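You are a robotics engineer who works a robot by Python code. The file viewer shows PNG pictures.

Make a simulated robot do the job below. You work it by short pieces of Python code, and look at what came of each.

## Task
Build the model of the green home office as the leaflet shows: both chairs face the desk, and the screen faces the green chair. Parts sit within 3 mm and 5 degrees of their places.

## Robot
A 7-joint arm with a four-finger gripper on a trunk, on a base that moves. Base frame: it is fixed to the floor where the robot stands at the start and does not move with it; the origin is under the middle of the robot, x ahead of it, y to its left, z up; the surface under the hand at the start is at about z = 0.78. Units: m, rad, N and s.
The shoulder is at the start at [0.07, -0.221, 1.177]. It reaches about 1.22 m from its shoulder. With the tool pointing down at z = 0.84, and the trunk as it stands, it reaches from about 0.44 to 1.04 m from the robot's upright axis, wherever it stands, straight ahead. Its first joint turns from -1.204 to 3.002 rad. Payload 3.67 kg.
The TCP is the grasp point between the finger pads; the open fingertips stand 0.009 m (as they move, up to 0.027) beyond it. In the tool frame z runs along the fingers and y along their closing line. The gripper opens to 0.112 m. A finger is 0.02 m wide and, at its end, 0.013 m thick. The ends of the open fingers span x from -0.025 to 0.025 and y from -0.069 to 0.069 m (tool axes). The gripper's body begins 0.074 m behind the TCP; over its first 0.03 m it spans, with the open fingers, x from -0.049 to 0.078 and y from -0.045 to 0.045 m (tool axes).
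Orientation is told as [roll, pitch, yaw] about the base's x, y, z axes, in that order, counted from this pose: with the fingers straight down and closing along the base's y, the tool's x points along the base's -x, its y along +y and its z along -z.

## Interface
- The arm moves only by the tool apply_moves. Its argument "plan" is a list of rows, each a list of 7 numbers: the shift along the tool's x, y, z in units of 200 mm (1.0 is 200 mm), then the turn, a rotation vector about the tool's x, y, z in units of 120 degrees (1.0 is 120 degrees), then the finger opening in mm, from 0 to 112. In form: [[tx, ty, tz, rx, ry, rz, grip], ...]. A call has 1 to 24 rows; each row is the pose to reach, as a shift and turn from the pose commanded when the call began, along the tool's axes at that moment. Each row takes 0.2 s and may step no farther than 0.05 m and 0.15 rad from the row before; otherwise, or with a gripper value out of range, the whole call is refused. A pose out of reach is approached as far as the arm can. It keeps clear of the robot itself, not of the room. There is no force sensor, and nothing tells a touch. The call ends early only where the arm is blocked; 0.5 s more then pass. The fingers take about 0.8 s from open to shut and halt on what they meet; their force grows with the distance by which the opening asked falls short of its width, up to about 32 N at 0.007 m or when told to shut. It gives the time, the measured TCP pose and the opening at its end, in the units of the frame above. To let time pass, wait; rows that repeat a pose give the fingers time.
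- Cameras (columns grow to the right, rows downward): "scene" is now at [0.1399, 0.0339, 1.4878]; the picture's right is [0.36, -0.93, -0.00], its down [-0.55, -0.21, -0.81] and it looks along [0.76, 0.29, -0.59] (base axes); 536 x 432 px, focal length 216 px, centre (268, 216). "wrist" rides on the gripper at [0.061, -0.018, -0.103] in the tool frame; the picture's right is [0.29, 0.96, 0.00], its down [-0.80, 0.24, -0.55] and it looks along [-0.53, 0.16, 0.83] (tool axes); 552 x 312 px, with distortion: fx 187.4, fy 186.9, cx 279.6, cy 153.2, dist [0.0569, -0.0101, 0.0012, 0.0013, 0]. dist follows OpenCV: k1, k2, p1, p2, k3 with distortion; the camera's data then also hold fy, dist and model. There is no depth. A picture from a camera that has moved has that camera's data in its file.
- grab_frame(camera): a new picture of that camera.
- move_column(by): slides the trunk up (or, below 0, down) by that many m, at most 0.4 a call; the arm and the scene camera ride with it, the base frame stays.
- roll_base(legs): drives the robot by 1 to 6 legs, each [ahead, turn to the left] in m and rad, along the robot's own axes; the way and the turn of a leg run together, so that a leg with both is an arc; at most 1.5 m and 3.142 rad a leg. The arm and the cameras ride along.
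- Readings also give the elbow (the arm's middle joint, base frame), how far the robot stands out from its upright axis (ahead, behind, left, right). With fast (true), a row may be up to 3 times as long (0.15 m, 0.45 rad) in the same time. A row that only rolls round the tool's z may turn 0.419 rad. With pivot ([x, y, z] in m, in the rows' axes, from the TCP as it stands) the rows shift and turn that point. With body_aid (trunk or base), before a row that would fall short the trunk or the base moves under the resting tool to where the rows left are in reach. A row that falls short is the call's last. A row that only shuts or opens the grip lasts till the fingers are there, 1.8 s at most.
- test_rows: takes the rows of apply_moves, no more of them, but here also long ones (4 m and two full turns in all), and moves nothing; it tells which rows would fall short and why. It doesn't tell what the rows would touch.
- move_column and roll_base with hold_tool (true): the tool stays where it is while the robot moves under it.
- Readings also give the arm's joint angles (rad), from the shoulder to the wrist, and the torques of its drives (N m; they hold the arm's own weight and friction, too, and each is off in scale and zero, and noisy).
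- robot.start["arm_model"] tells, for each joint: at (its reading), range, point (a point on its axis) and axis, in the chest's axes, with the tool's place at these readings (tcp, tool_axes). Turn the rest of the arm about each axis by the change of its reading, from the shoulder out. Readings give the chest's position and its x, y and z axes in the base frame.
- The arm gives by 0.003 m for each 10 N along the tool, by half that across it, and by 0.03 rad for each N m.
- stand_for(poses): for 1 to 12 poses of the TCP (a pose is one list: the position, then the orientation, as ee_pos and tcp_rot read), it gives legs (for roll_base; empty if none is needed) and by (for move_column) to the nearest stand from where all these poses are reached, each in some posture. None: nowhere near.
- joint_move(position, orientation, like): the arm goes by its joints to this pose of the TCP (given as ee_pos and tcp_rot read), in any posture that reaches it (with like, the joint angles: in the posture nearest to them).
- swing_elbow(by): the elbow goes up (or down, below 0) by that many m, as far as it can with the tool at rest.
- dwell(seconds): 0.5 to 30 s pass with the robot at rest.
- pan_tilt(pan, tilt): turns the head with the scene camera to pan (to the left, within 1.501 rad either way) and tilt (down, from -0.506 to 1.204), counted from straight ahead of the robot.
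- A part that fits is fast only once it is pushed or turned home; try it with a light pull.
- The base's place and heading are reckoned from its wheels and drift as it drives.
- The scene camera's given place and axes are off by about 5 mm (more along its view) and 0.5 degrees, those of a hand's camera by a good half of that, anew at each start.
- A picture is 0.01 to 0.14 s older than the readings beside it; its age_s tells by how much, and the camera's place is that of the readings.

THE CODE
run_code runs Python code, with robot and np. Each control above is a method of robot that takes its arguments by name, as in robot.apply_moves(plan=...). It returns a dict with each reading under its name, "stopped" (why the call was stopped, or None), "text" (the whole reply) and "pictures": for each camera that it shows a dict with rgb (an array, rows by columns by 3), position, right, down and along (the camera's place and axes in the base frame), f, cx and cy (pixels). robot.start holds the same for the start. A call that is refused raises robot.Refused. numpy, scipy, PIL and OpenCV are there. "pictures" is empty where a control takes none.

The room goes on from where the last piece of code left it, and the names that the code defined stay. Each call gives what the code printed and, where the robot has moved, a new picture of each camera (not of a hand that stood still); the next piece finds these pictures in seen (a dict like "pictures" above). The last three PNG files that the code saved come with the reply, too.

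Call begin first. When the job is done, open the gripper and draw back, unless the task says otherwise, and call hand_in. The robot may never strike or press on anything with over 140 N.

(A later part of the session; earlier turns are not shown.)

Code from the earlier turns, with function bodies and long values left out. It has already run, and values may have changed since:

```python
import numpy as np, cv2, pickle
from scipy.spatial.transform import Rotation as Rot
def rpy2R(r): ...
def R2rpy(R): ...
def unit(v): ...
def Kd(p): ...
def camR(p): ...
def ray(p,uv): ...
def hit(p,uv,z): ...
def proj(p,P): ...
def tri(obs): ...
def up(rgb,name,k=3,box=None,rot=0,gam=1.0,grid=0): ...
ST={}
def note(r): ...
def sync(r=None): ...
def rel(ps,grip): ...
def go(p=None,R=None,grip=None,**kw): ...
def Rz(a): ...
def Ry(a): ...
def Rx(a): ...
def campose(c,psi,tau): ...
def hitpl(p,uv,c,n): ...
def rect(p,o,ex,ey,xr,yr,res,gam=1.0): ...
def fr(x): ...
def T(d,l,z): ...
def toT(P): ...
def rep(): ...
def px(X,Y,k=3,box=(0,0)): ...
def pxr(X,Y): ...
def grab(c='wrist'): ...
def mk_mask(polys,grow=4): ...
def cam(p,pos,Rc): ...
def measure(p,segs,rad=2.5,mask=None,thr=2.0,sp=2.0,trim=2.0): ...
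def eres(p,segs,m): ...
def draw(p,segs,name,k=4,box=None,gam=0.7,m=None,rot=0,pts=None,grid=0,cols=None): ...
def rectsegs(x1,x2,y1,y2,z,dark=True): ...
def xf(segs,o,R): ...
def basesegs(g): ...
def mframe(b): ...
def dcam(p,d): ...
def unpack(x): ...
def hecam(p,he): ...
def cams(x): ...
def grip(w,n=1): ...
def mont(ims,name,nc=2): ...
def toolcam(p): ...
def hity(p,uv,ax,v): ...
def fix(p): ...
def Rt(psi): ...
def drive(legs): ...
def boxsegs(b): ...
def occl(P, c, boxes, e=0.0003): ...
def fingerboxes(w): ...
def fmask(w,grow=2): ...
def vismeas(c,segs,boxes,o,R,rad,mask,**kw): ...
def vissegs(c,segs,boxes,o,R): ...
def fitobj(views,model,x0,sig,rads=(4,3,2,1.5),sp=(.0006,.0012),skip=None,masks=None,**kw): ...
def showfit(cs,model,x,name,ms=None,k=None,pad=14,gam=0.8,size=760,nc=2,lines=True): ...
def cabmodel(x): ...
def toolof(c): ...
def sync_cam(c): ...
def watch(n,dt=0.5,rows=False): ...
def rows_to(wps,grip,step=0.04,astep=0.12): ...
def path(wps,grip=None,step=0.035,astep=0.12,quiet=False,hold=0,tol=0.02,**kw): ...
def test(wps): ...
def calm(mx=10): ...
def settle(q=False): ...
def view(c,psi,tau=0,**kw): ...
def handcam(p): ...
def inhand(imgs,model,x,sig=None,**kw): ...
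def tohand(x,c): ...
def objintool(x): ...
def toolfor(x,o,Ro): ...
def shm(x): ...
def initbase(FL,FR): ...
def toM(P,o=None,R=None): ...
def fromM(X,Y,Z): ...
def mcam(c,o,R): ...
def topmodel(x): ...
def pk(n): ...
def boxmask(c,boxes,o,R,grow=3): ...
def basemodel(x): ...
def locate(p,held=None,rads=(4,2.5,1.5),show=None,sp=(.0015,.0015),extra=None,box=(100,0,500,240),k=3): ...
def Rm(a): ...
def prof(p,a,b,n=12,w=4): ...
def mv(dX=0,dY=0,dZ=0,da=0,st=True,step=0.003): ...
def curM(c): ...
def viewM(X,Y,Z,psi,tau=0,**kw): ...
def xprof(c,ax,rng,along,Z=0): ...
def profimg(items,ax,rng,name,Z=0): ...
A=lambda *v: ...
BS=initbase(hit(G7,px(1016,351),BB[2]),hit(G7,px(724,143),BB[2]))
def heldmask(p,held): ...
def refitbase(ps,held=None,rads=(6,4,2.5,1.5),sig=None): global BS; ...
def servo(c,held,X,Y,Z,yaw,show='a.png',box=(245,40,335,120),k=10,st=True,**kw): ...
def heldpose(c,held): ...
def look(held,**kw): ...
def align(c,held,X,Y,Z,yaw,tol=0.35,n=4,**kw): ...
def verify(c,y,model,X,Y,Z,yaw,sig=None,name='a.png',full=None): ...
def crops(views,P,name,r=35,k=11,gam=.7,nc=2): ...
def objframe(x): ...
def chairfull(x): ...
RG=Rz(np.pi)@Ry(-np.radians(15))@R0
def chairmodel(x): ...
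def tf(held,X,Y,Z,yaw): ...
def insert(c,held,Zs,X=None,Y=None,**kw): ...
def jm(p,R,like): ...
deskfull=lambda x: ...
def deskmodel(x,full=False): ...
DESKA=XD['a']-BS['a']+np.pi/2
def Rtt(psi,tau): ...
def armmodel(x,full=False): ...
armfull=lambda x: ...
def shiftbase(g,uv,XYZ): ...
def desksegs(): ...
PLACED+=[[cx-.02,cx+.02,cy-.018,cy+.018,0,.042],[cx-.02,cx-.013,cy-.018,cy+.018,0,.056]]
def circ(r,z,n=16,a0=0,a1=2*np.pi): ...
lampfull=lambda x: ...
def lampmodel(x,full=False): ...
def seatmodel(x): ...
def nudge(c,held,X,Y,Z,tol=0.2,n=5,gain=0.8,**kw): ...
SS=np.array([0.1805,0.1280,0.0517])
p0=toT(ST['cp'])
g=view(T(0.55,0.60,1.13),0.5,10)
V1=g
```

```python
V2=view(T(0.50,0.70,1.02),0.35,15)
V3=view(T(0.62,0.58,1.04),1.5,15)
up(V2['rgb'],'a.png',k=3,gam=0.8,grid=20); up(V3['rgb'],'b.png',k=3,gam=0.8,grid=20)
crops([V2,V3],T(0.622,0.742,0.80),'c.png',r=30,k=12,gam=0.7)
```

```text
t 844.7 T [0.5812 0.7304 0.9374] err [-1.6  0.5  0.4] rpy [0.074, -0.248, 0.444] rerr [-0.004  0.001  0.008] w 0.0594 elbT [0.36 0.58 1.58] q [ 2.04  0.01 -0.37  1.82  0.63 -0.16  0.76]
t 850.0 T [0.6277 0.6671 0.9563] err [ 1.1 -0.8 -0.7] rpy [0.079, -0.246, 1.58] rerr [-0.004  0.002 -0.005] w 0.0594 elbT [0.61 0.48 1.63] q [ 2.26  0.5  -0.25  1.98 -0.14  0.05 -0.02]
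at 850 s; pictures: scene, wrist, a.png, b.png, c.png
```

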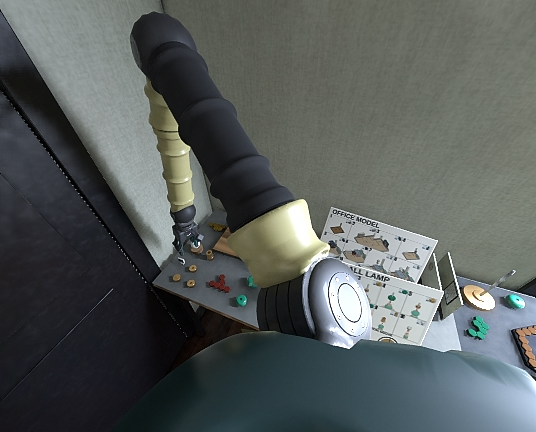

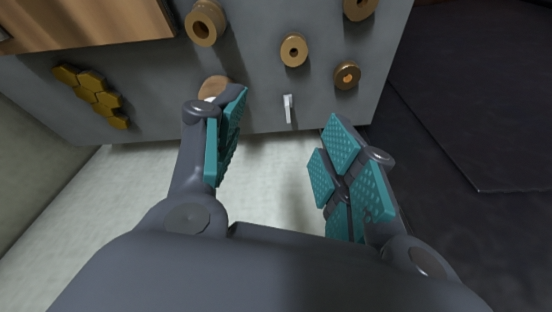

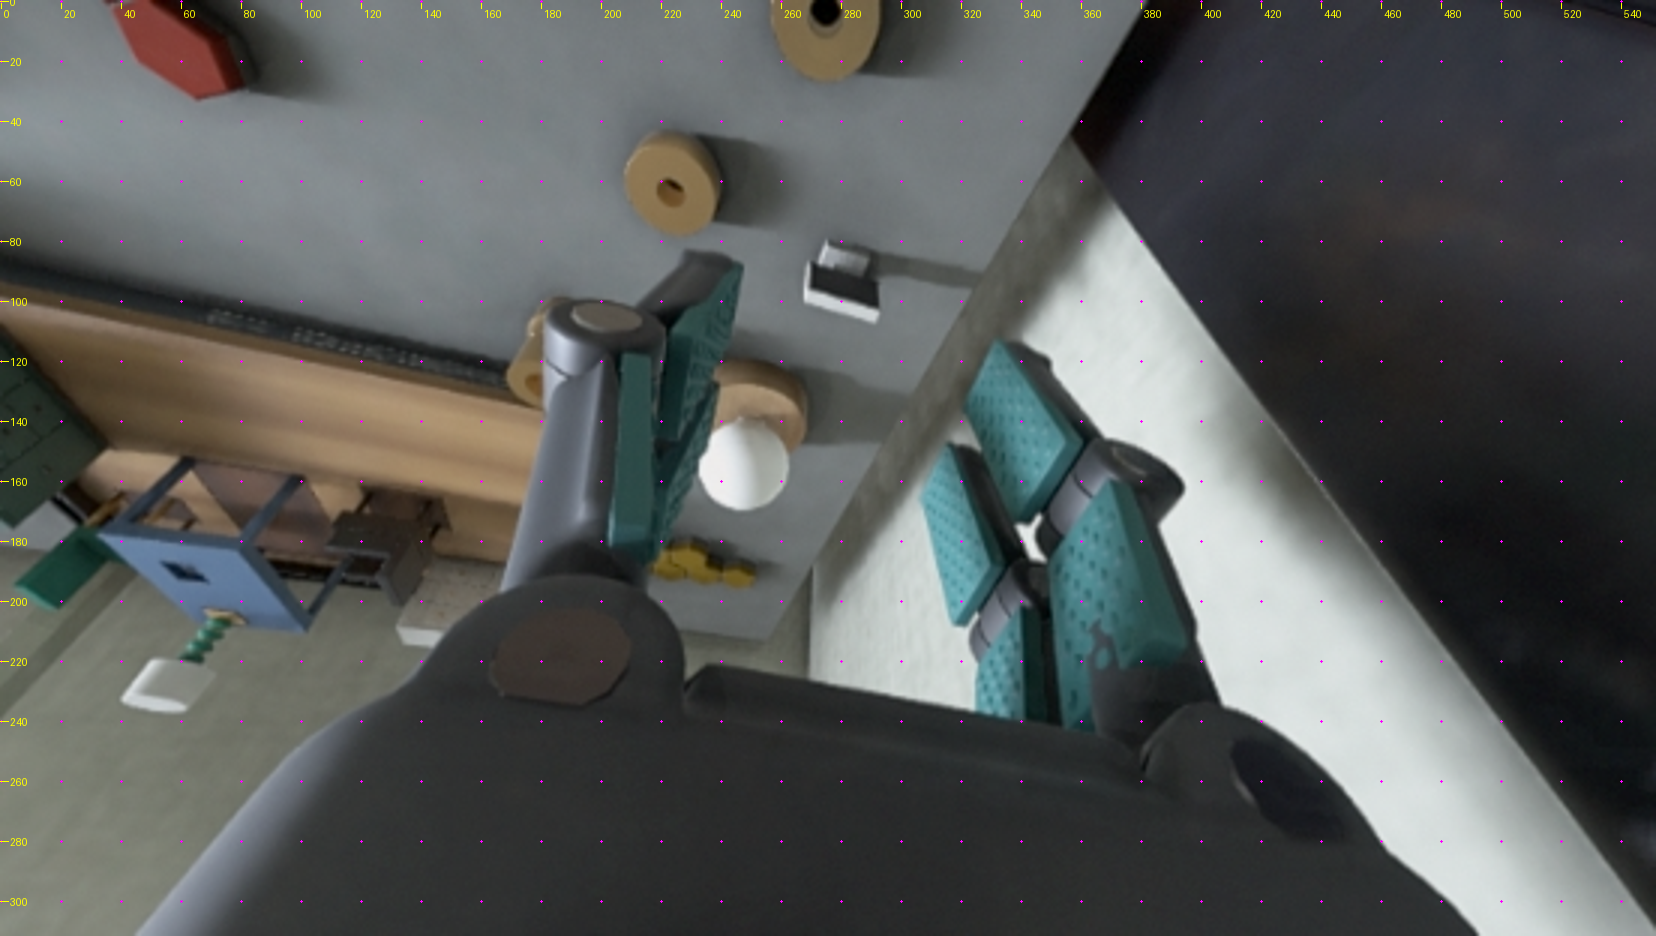

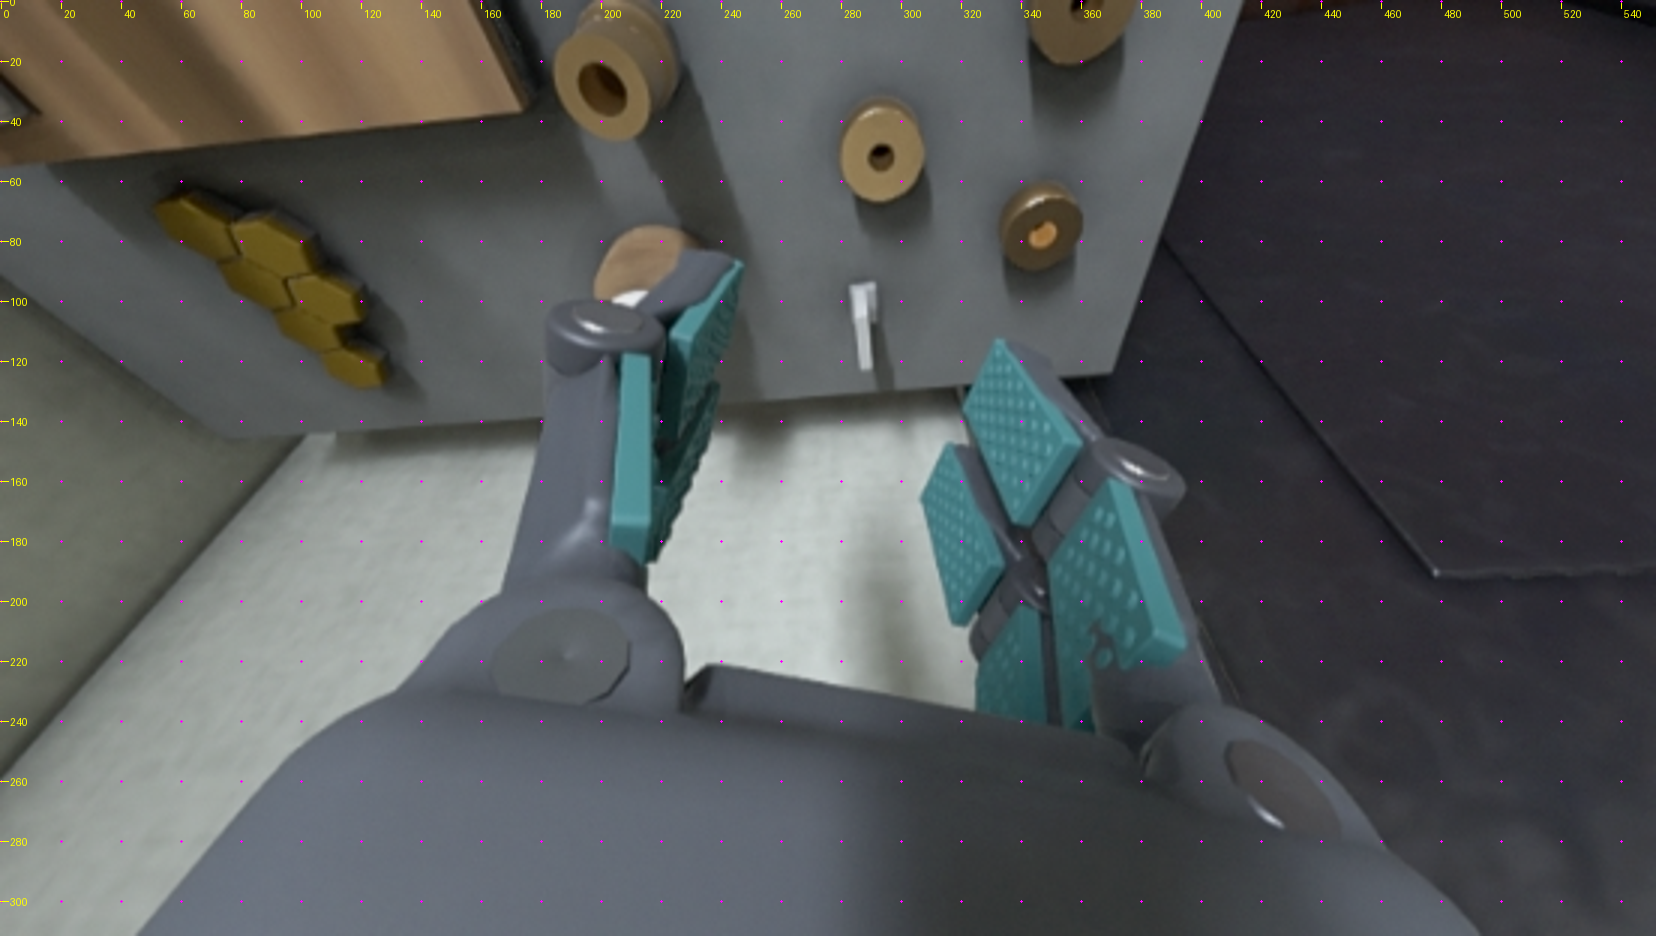

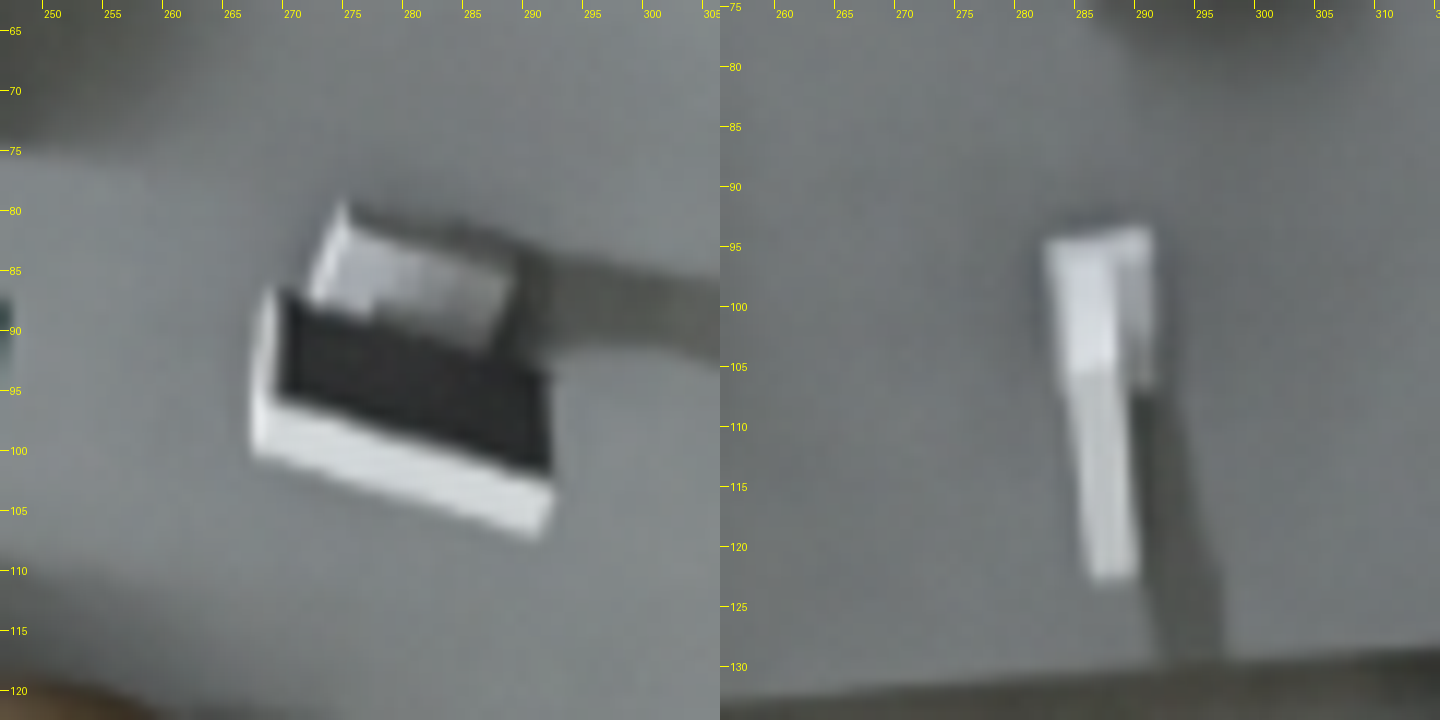

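```python
def vline(obs):
    A_=[];b_=[]
    for v,uv in obs:
        r=toT(ray(v,np.array([uv]))[0]) if np.ndim(ray(v,np.array([uv])))>1 else toT(ray(v,uv)); c_=toT(v['position'])
        n=unit(np.array([-r[1],r[0]])); A_.append(n); b_.append(n@c_[:2])
    s,res_,_,_=np.linalg.lstsq(np.array(A_),np.array(b_),rcond=None); return s,np.array(A_)@s-b_
print('corner',vline([(V1,px(836,600)),(V1,px(835,670)),(V2,px(812,600)),(V2,px(808,670)),(V3,px(305,436)),(V3,px(5,768))]))
print('door',vline([(V1,px(1165,172)),(V1,px(1650,540)),(V2,px(1075,138)),(V2,px(1560,790)),(V3,px(957,392))]))
print('top corners',toT(tri([(V2,(269.3,96)),(V3,(288.5,105.3))])[0] if isinstance(tri([(V2,(269.3,96)),(V3,(288.5,105.3))]),tuple) else tri([(V2,(269.3,96)),(V3,(288.5,105.3))])))
def scrmodel(x,full=False):
    o,R=objframe(x)
    B=[[-x['fx']/2,x['fx']/2,-x['fy']/2,x['fy']/2,0,x['hb']],[x['xo']-x['t']/2,x['xo']+x['t']/2,-x['W']/2,x['W']/2,x['z1'],x['H']]]
    S=boxsegs(B[0])+boxsegs(B[1])
    return o,R,S,B+[[x['xo']-.004,x['xo']+.001,-.004,.004,x['hb'],x['z1']]]
scrfull=scrmodel
x0=dict(d=.6205,l=.742,z=.779,a=np.pi-0.03,rx=0,ry=0,fx=.013,fy=.020,hb=.005,xo=0,t=.006,W=.032,z1=.016,H=.038)
SC,cs,ms=fitobj([V1,V2,V3],scrmodel,x0,dict(d=.003,l=.003,a=.05,fx=.0005,fy=.0005,hb=.0005,xo=.001,t=.001,W=.003,z1=.004,H=.004),trim=0.7,rads=(3,2.5,2,1.5,1.2))
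showfit(cs,scrmodel,SC,'a.png',ms,nc=3,pad=8)
```

```text
corner (array([1.0619, 0.8738]), array([-0.0009, -0.0001, -0.0006,  0.0009, -0.    ,  0.0007]))
door (array([0.5577, 0.8457]), array([-0.0023, -0.0006,  0.0001,  0.0011,  0.0018]))
top corners [0.6197 0.7313 0.8157]
d=620.8(0.5) l=746.2(0.5) a=3172.8(7.8) fx=12.5(0.3) fy=20.4(0.3) hb=5.1(0.5) xo=-1.3(0.2) t=6.2(0.2) W=31.4(0.4) z1=14.6(0.8) H=36.8(0.6)
n [47, 69, 69] med [0.11, 0.12, 0.14] dcam max 0.2
at 850 s; pictures: a.png
```

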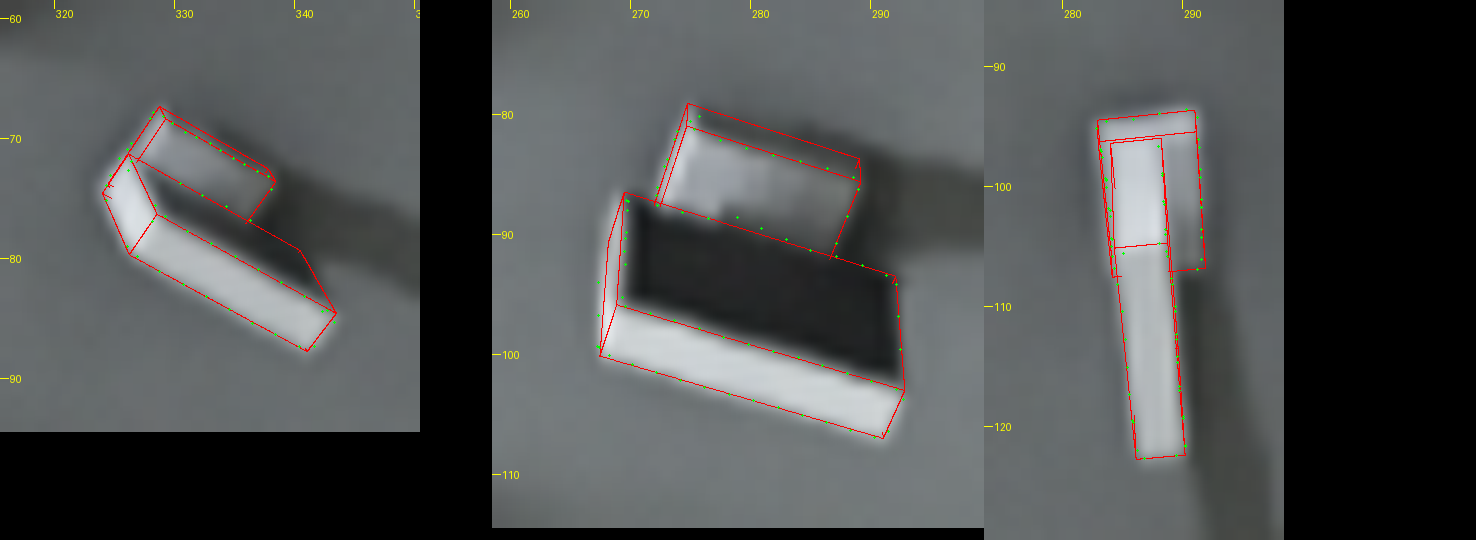

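```python
V4=view(T(0.74,0.62,1.08),1.9,10)
crops([V4],T(0.622,0.745,0.80),'c.png',r=25,k=12,gam=0.7)
def tool_at(x,ptool,pobj,Rg):
    o,R=objframe(x); Rt_=R@Rg; return o+R@np.array(pobj)-Rt_@np.array(ptool),Rt_
pG,RGs=tool_at(SC,(0.014,0.0005,0.012),(SC['xo'],0,SC['H']),RG)
print(toT(pG),R2rpy(RGs))
test([(pG+[0,0,0.15],RGs),(pG+[0,0,0.04],RGs),(pG,RGs)])
```

```text
t 853.8 T [0.7126 0.697  0.9893] err [-1.8  0.7 -0.3] rpy [0.053, -0.167, 1.992] rerr [-0.001  0.002  0.002] w 0.0594 elbT [0.68 0.42 1.62] q [ 2.34  0.69 -0.23  1.77 -0.39 -0.31 -0.33]
[0.6324 0.746  0.831 ] [ 0.     -0.2618  0.4192]
every row is in reach
at 854 s; pictures: scene, wrist, c.png
```

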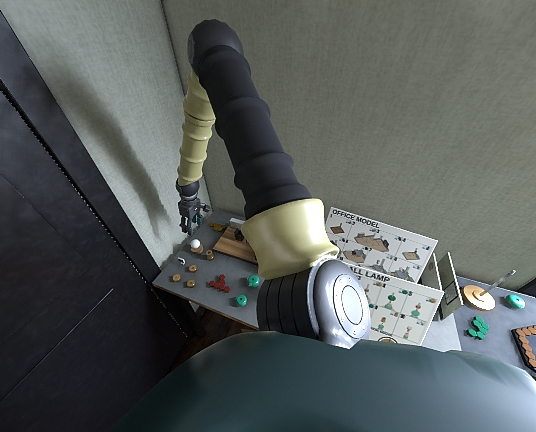

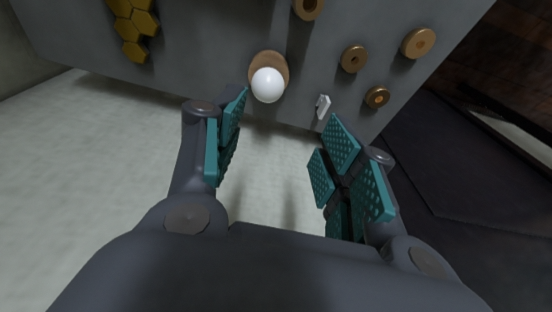

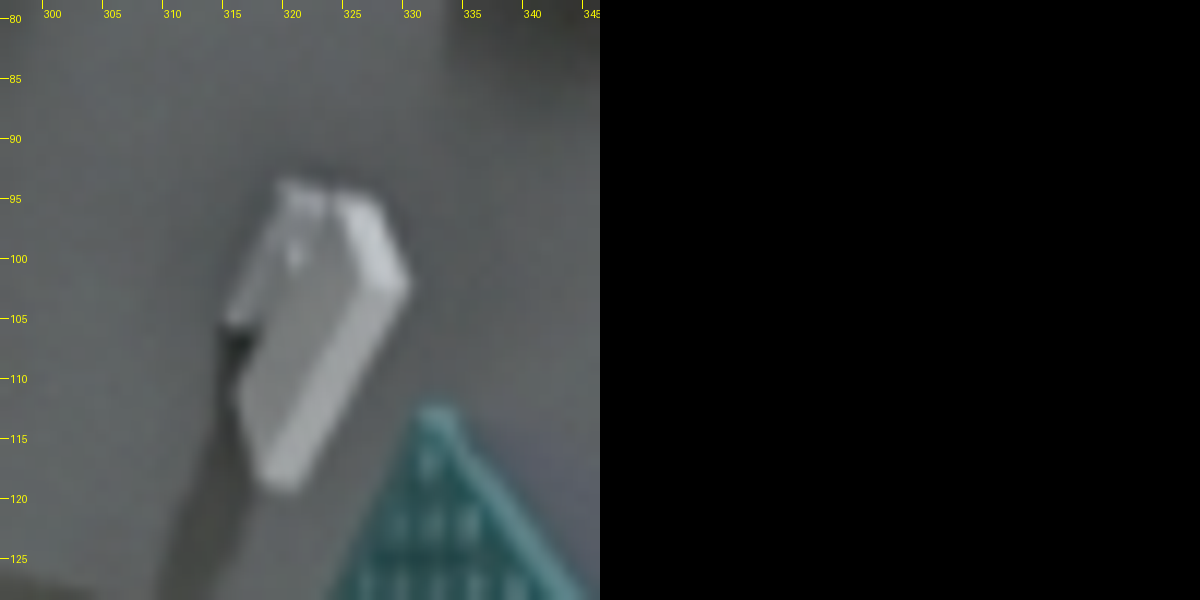

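```python
path([(T(0.63,0.71,0.99),Rtt(0.7,15)),(pG+[0,0,0.12],RGs)],grip=48,quiet=True)
go(pG+[0,0,0.045],RGs,step=0.02,quiet=True); calm(); rep(); V5=fix(grab())
SC,cs,ms=fitobj([V1,V2,V3,V4,V5],scrmodel,SC,dict(d=.003,l=.003,a=.05,fx=.0005,fy=.0005,hb=.0005,xo=.001,t=.001,W=.003,z1=.004,H=.004),trim=0.7,rads=(2.5,2,1.5,1.2))
showfit(cs[1:],scrmodel,SC,'a.png',ms[1:],nc=4,pad=8)
print(np.round(toT(toolof(cs[-1])[0]-ST['p'])*1000,1))
```

```text
t 861.9 T [0.6313 0.7446 0.8776] err [-1.1 -1.4  1.6] rpy [-0.003, -0.26, 0.417] rerr [-0.003  0.    -0.003] w 0.0474 elbT [0.38 0.61 1.51] q [ 1.89  0.04 -0.44  1.64  0.55 -0.27  0.87]
d=620.8(0.4) l=746.1(0.4) a=3172.1(5.0) fx=12.1(0.3) fy=20.7(0.2) hb=4.8(0.4) xo=-1.2(0.2) t=6.1(0.1) W=31.2(0.2) z1=14.8(0.5) H=37.0(0.4)
n [47, 68, 69, 59, 105] med [0.1, 0.12, 0.14, 0.2, 0.09] dcam max 1.0
[-0.7  0.9 -0.6]
at 862 s; pictures: scene, wrist
```

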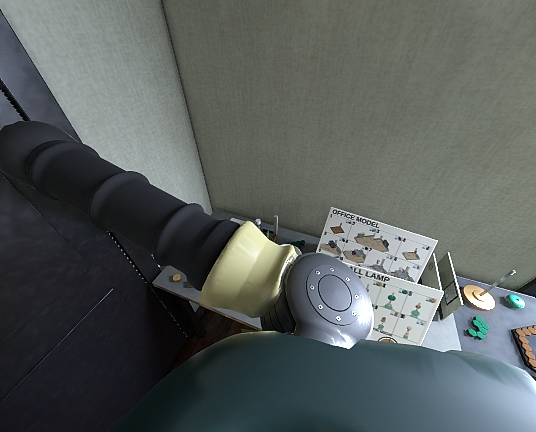

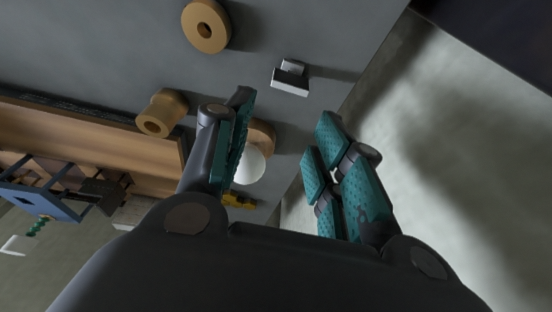

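```python
sync_cam(cs[-1]); VS=[V1,V2,V3,V4,V5]
pG,RGs=tool_at(SC,(0.014,0.0005,0.012),(SC['xo'],0,SC['H']),RG)
go(pG+[0,0,0.02],RGs,step=0.008,quiet=True); calm(); V6=fix(grab())
go(pG,RGs,step=0.005,quiet=True); calm(); rep(); V7=fix(grab())
SIG=dict(d=.003,l=.003,a=.05,fx=.0005,fy=.0005,hb=.0005,xo=.001,t=.001,W=.003,z1=.004,H=.004)
SC,cs,ms=fitobj(VS+[V6,V7],scrmodel,SC,SIG,trim=0.7,rads=(2.5,2,1.5,1.2))
showfit(cs[-3:],scrmodel,SC,'b.png',ms[-3:],nc=3,pad=14,k=7)
ys=tohand(SC,cs[-1]); ot,Rto=objintool(ys); print('panel top in tool',(ot+Rto@[SC['xo'],0,SC['H']])*1000, Rot.from_matrix(Rto@RG).as_rotvec())
```

```text
resync mm [-1.8 -0.6  1.1] [-0.0019  0.0008 -0.0017]
t 868.6 T [0.6319 0.7465 0.8305] err [-0.5  0.5 -0.8] rpy [-0.003, -0.26, 0.417] rerr [-0.003  0.    -0.002] w 0.0474 elbT [0.38 0.61 1.47] q [ 1.81  0.05 -0.42  1.58  0.56 -0.25  0.88]
d=620.9(0.3) l=746.3(0.3) a=3168.2(3.4) fx=11.9(0.3) fy=20.9(0.1) hb=4.6(0.3) xo=-1.1(0.2) t=6.1(0.1) W=31.4(0.1) z1=14.9(0.4) H=37.0(0.3)
n [47, 72, 69, 59, 113, 120, 149] med [0.12, 0.13, 0.16, 0.18, 0.1, 0.11, 0.16] dcam max 1.2
panel top in tool [13.7249 -0.3368 11.8341] [-0.0021 -0.0015  0.004 ]
at 869 s; pictures: scene, wrist, b.png
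```

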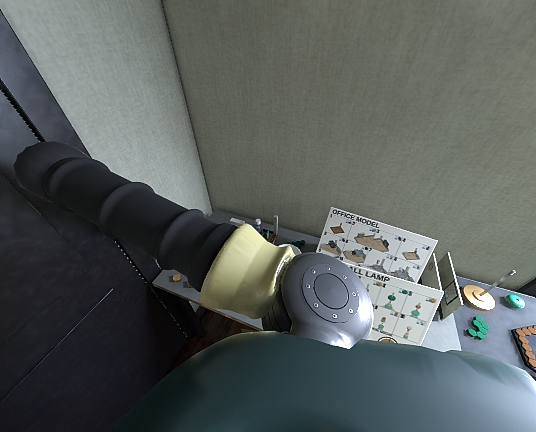

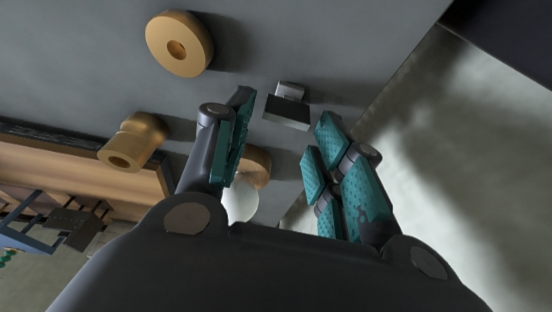

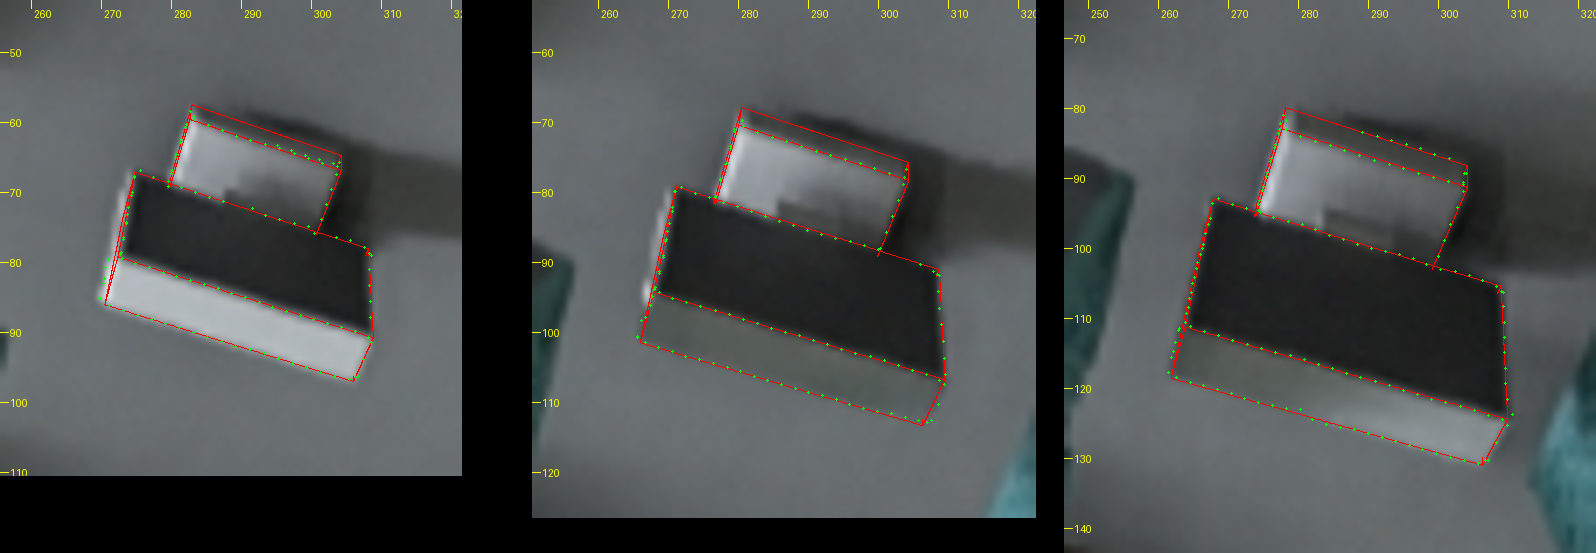

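```python
go(ST['cp']+ST['cR']@np.array([0,-0.0007,0]),quiet=True); calm()
V8=fix(grab()); X2,cs,ms=fitobj([V8],scrmodel,SC,{},trim=0.7,rads=(2,1.5,1.2),sp=(.001,.0012)); ys=tohand(SC,cs[0]); ot,Rto=objintool(ys); print('panel top in tool',(ot+Rto@[SC['xo'],0,SC['H']])*1000)
for w in (40,35,31,27,22,0): grip(w,2)
calm(); V9=fix(grab()); X2,cs,ms=fitobj([V9],scrmodel,SC,{},trim=0.7,rads=(2,1.5,1.2),sp=(.001,.0012)); ys=tohand(SC,cs[0]); print(objintool(ys)[0])
go(ST['cp']+[0,0,0.015],step=0.004); calm(); V10=fix(grab())
YS,cs,ms=inhand([V10],scrmodel,ys,sig=dict(d=.001,l=.001,z=.0005,a=.01,rx=.005,ry=.01),trim=0.7,rads=(2,1.5,1.2)); print(objintool(YS)[0])
showfit(cs,scrmodel,YS,'a.png',ms,pad=20,k=9)
```

```text
n [152] med [0.17] dcam max 0.3
panel top in tool [13.775  -0.3721 11.6623]
grip 40 -> 0.0393 None
grip 35 -> 0.0347 None
grip 31 -> 0.0322 None
grip 27 -> 0.0322 None
grip 22 -> 0.0322 None
grip 0 -> 0.0322 None

n [95] med [0.12] dcam max 1.1
[0.0246 0.0006 0.0472]
t 878.9 T [0.6344 0.7462 0.8439] err [ 1.9  0.9 -2.4] rpy [0.001, -0.263, 0.42] rerr [ 0.001 -0.001  0.002] w 0.0322 elbT [0.38 0.61 1.48] q [ 1.84  0.05 -0.42  1.6   0.56 -0.26  0.88]
d=-24.3(0.2) l=0.5(0.1) z=-47.4(0.4) a=3137.5(6.2) rx=0.6(4.8) ry=-255.1(5.3)
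n [91] med [0.14] dcam max 0.0
[0.0243 0.0005 0.0474]
at 881 s; pictures: scene, wrist, a.png
```

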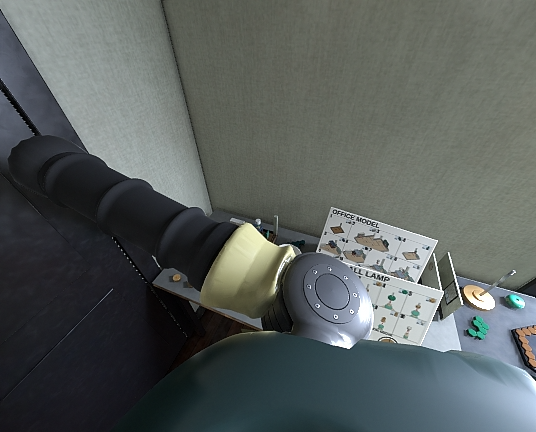

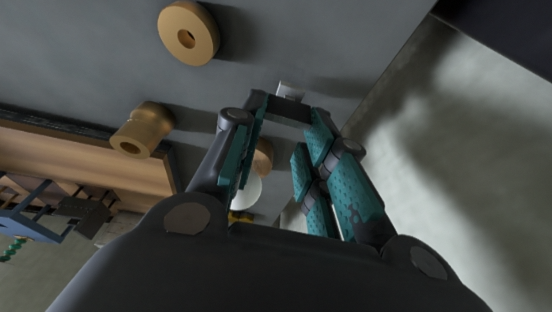

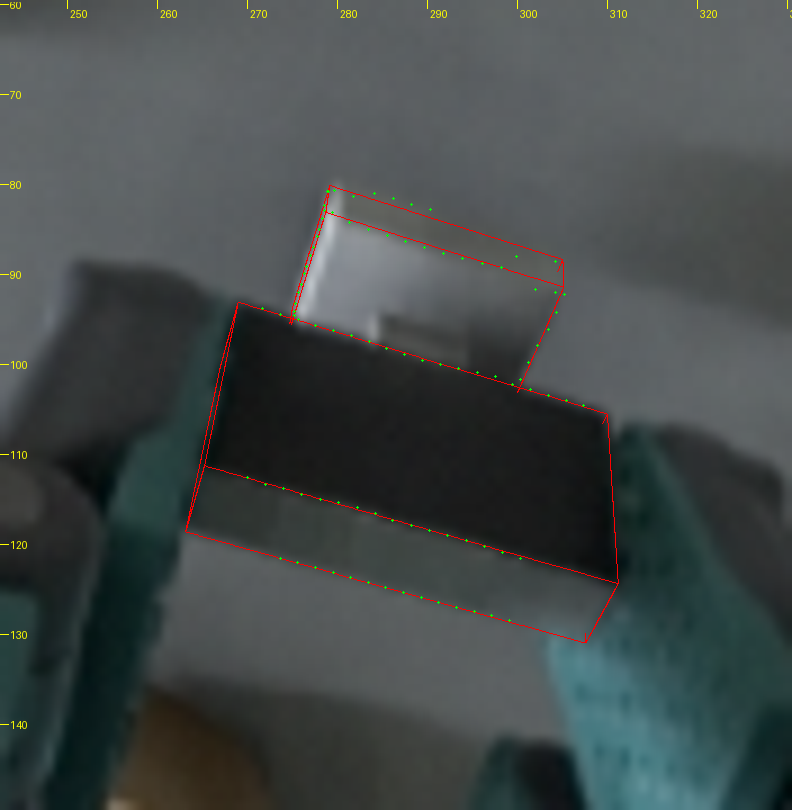

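```python
held=(scrfull,YS)
shiftbase(V1,px(466,393),(0.148,0.0965,0.0517)); cs,ms=refitbase([V1,V3]); print(BS)
p0=toT(ST['cp'])
path([(T(p0[0]-0.005,p0[1]-0.005,p0[2]+0.06),None),(T(0.63,0.66,1.02),Rtt(0.4,15))],step=0.025,quiet=True); assert ST['w']>0.031
SY=DESKA-np.pi/2
pH,RH=tf(held,SS[0],SS[1],SS[2]+0.09,SY); print(toT(pH),R2rpy(RH))
test([(T(0.74,0.52,1.04),RH),(pH,RH),tf(held,*SS,SY)])
```

```text
shift [-0.0066  0.0062  0.    ]
d=741.9(0.5) l=643.7(0.5) z=803.3(0.5) a=38.9(1.2)
n [142, 110] med [0.08, 0.05] dcam max 0.3
{'d': np.float64(0.7419260017017495), 'l': np.float64(0.6436772989843679), 'z': np.float64(0.8032965751334896), 'a': np.float64(0.03886648299354022)}
[0.8769 0.4799 0.997 ] [-0.0004 -0.2551  1.9965]
every row is in reach
at 884 s; pictures: scene, wrist
```

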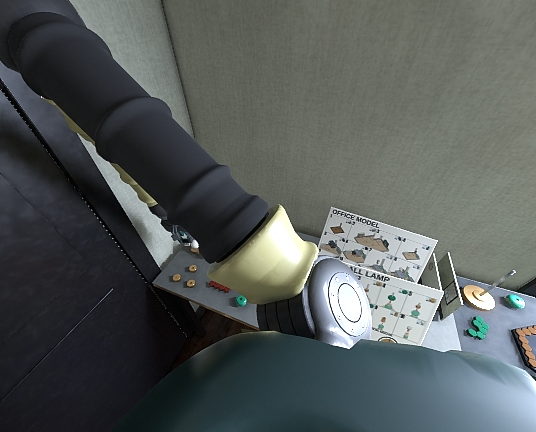

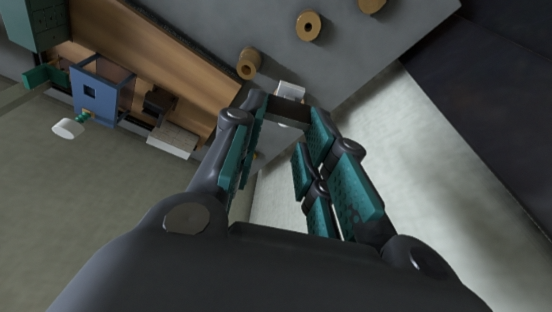

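```python
path([(T(0.74,0.52,1.04),RH),(pH,RH)],quiet=True); assert ST['w']>0.031
calm(); rep(); V11=fix(grab())
cs,ms=refitbase([V1,V3,V11],held); c=locate(V11,held,show='a.png',box=(100,0,500,240),k=3)
```

```text
t 897.1 T [0.876  0.4818 0.9972] err [-0.9  1.9  0.2] rpy [-0.001, -0.254, 1.996] rerr [-0.001 -0.001 -0.001] w 0.0322 elbT [0.8  0.21 1.64] q [ 2.88  0.95 -0.82  1.94 -0.66 -0.2  -0.52]
d=741.2(0.4) l=643.9(0.4) z=804.1(0.4) a=38.2(1.1)
n [142, 110, 295] med [0.09, 0.07, 0.27] dcam max 1.7

n [299] med [0.25] dcam max 1.7
held part in model: mm [177.18 129.3  139.31] ypr [-0.0046 -0.0029 -0.0019]
at 897 s; pictures: scene, wrist, a.png
```

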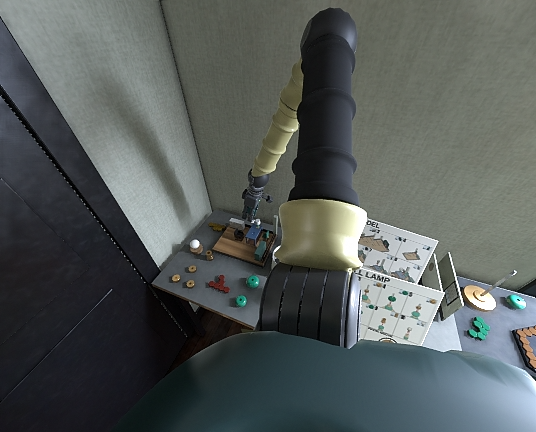

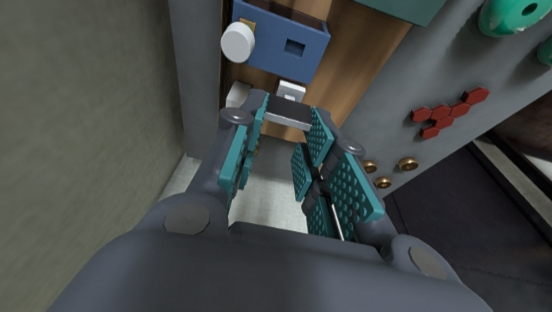

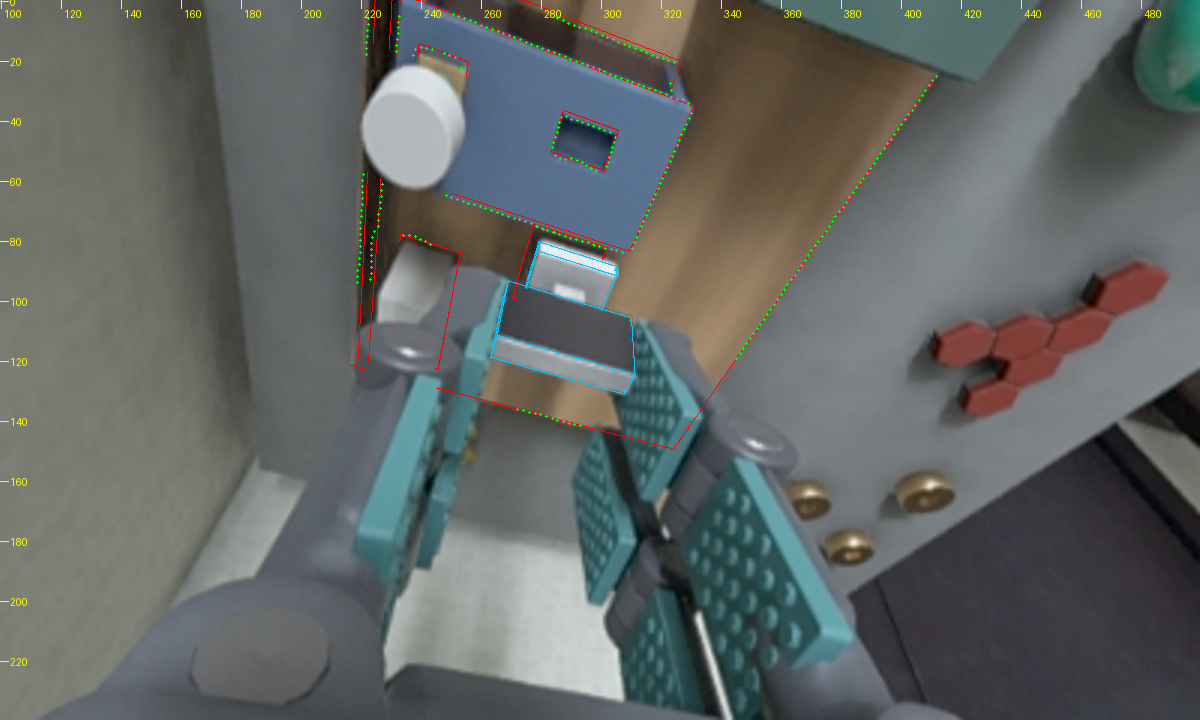

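```python
c=servo(c,held,SS[0],SS[1],SS[2]+0.06,SY,box=(180,0,350,150),k=6); V12=ST['img']; c12=c
c=servo(c,held,SS[0],SS[1],SS[2]+0.035,SY,box=(180,0,350,150),k=6); V13=ST['img']; c13=c
assert ST['w']>0.031
c11=locate(V11,held)
def topmodel2(x):
    o=fromM(0,0,x['Z']); R=Rm(0); Q=Rz(x['a']); cc=np.array([0.175,0.146,0])
    S=rectsegs(x['x1'],x['x2'],x['y1'],x['y2'],0,dark=False)+rectsegs(x['s1'],x['s2'],x['s3'],x['s4'],0,dark=False)
    S=xf(S,cc-Q@cc,Q)
    return o,R,S,[[b[0],b[1],b[2],b[3],b[4]-x['Z'],b[5]-x['Z']] for b in PLACED[-2:]]
TP=dict(Z=0.0517,a=-0.005,x1=.1478,x2=.2015,y1=.0965,y2=.196,s1=.1737,s2=.1873,s3=.1178,s4=.1384)
TP,cs,ms=fitobj([c11,c12,c13],topmodel2,TP,dict(Z=.001,a=.005,x1=.001,x2=.001,y1=.001,y2=.001,s1=.001,s2=.001,s3=.001,s4=.001),rads=(2.5,1.5,1.2),sp=(.0003,.0005),masks=[heldmask(v,held) for v in (V11,V12,V13)])
showfit(cs[2:],topmodel2,TP,'b.png',ms[2:],pad=8,k=8)
YS2,cs,ms=inhand([V11,V12,V13],scrmodel,YS,sig=dict(d=.001,l=.001,z=.0005,a=.01,rx=.005,ry=.01,fx=.001,fy=.001,hb=.001),trim=0.7,rads=(2,1.5,1.2)); print(objintool(YS2)[0])
showfit(cs,scrmodel,YS2,'c.png',ms,pad=8,k=8,nc=3)
```

```text
resync mm [ 0.4  3.6 -1.6] [-0.0035  0.0005 -0.0001]
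t 903.3 T [0.8777 0.4776 0.9684] err [ 1.6 -2.4  0.6] rpy [-0.001, -0.254, 1.996] rerr [-0.001 -0.001  0.   ] w 0.0322 elbT [0.8  0.22 1.62] q [ 2.82  0.98 -0.8   1.92 -0.67 -0.16 -0.52]

n [259] med [0.19] dcam max 1.2
held part in model: mm [183.17 130.65 112.17] ypr [-0.0055 -0.0014 -0.0006]
resync mm [ 2.8 -2.5  0.5] [-0.0015 -0.     -0.0002]
t 908.2 T [0.8747 0.4803 0.9417] err [-1.4  0.3 -1.1] rpy [-0.001, -0.26, 1.995] rerr [ 0.005  0.001 -0.001] w 0.0322 elbT [0.81 0.24 1.6 ] q [ 2.76  1.02 -0.76  1.9  -0.67 -0.13 -0.52]

n [234] med [0.12] dcam max 1.4
held part in model: mm [180.34 127.8   86.03] ypr [-0.0055  0.0049 -0.0009]

n [299] med [0.25] dcam max 1.7
held part in model: mm [177.18 129.3  139.31] ypr [-0.0046 -0.0029 -0.0019]
Z=51.6(0.7) a=-1.0(1.3) x1=147.1(0.4) x2=203.0(0.2) y1=96.3(0.3) y2=196.1(0.3) s1=173.7(0.3) s2=186.7(0.3) s3=117.8(0.2) s4=138.6(0.2)
n [137, 136, 135] med [0.17, 0.07, 0.07] dcam max 3.2
d=-24.5(0.1) l=0.5(0.1) z=-47.2(0.4) a=3139.0(4.2) rx=-1.8(4.7) ry=-255.4(4.2) fx=12.8(0.2) fy=19.9(0.1) hb=6.7(0.2)
n [98, 98, 98] med [0.13, 0.09, 0.08] dcam max 0.0
[0.0245 0.0005 0.0472]
at 908 s; pictures: scene, wrist, a.png, b.png, c.png
```

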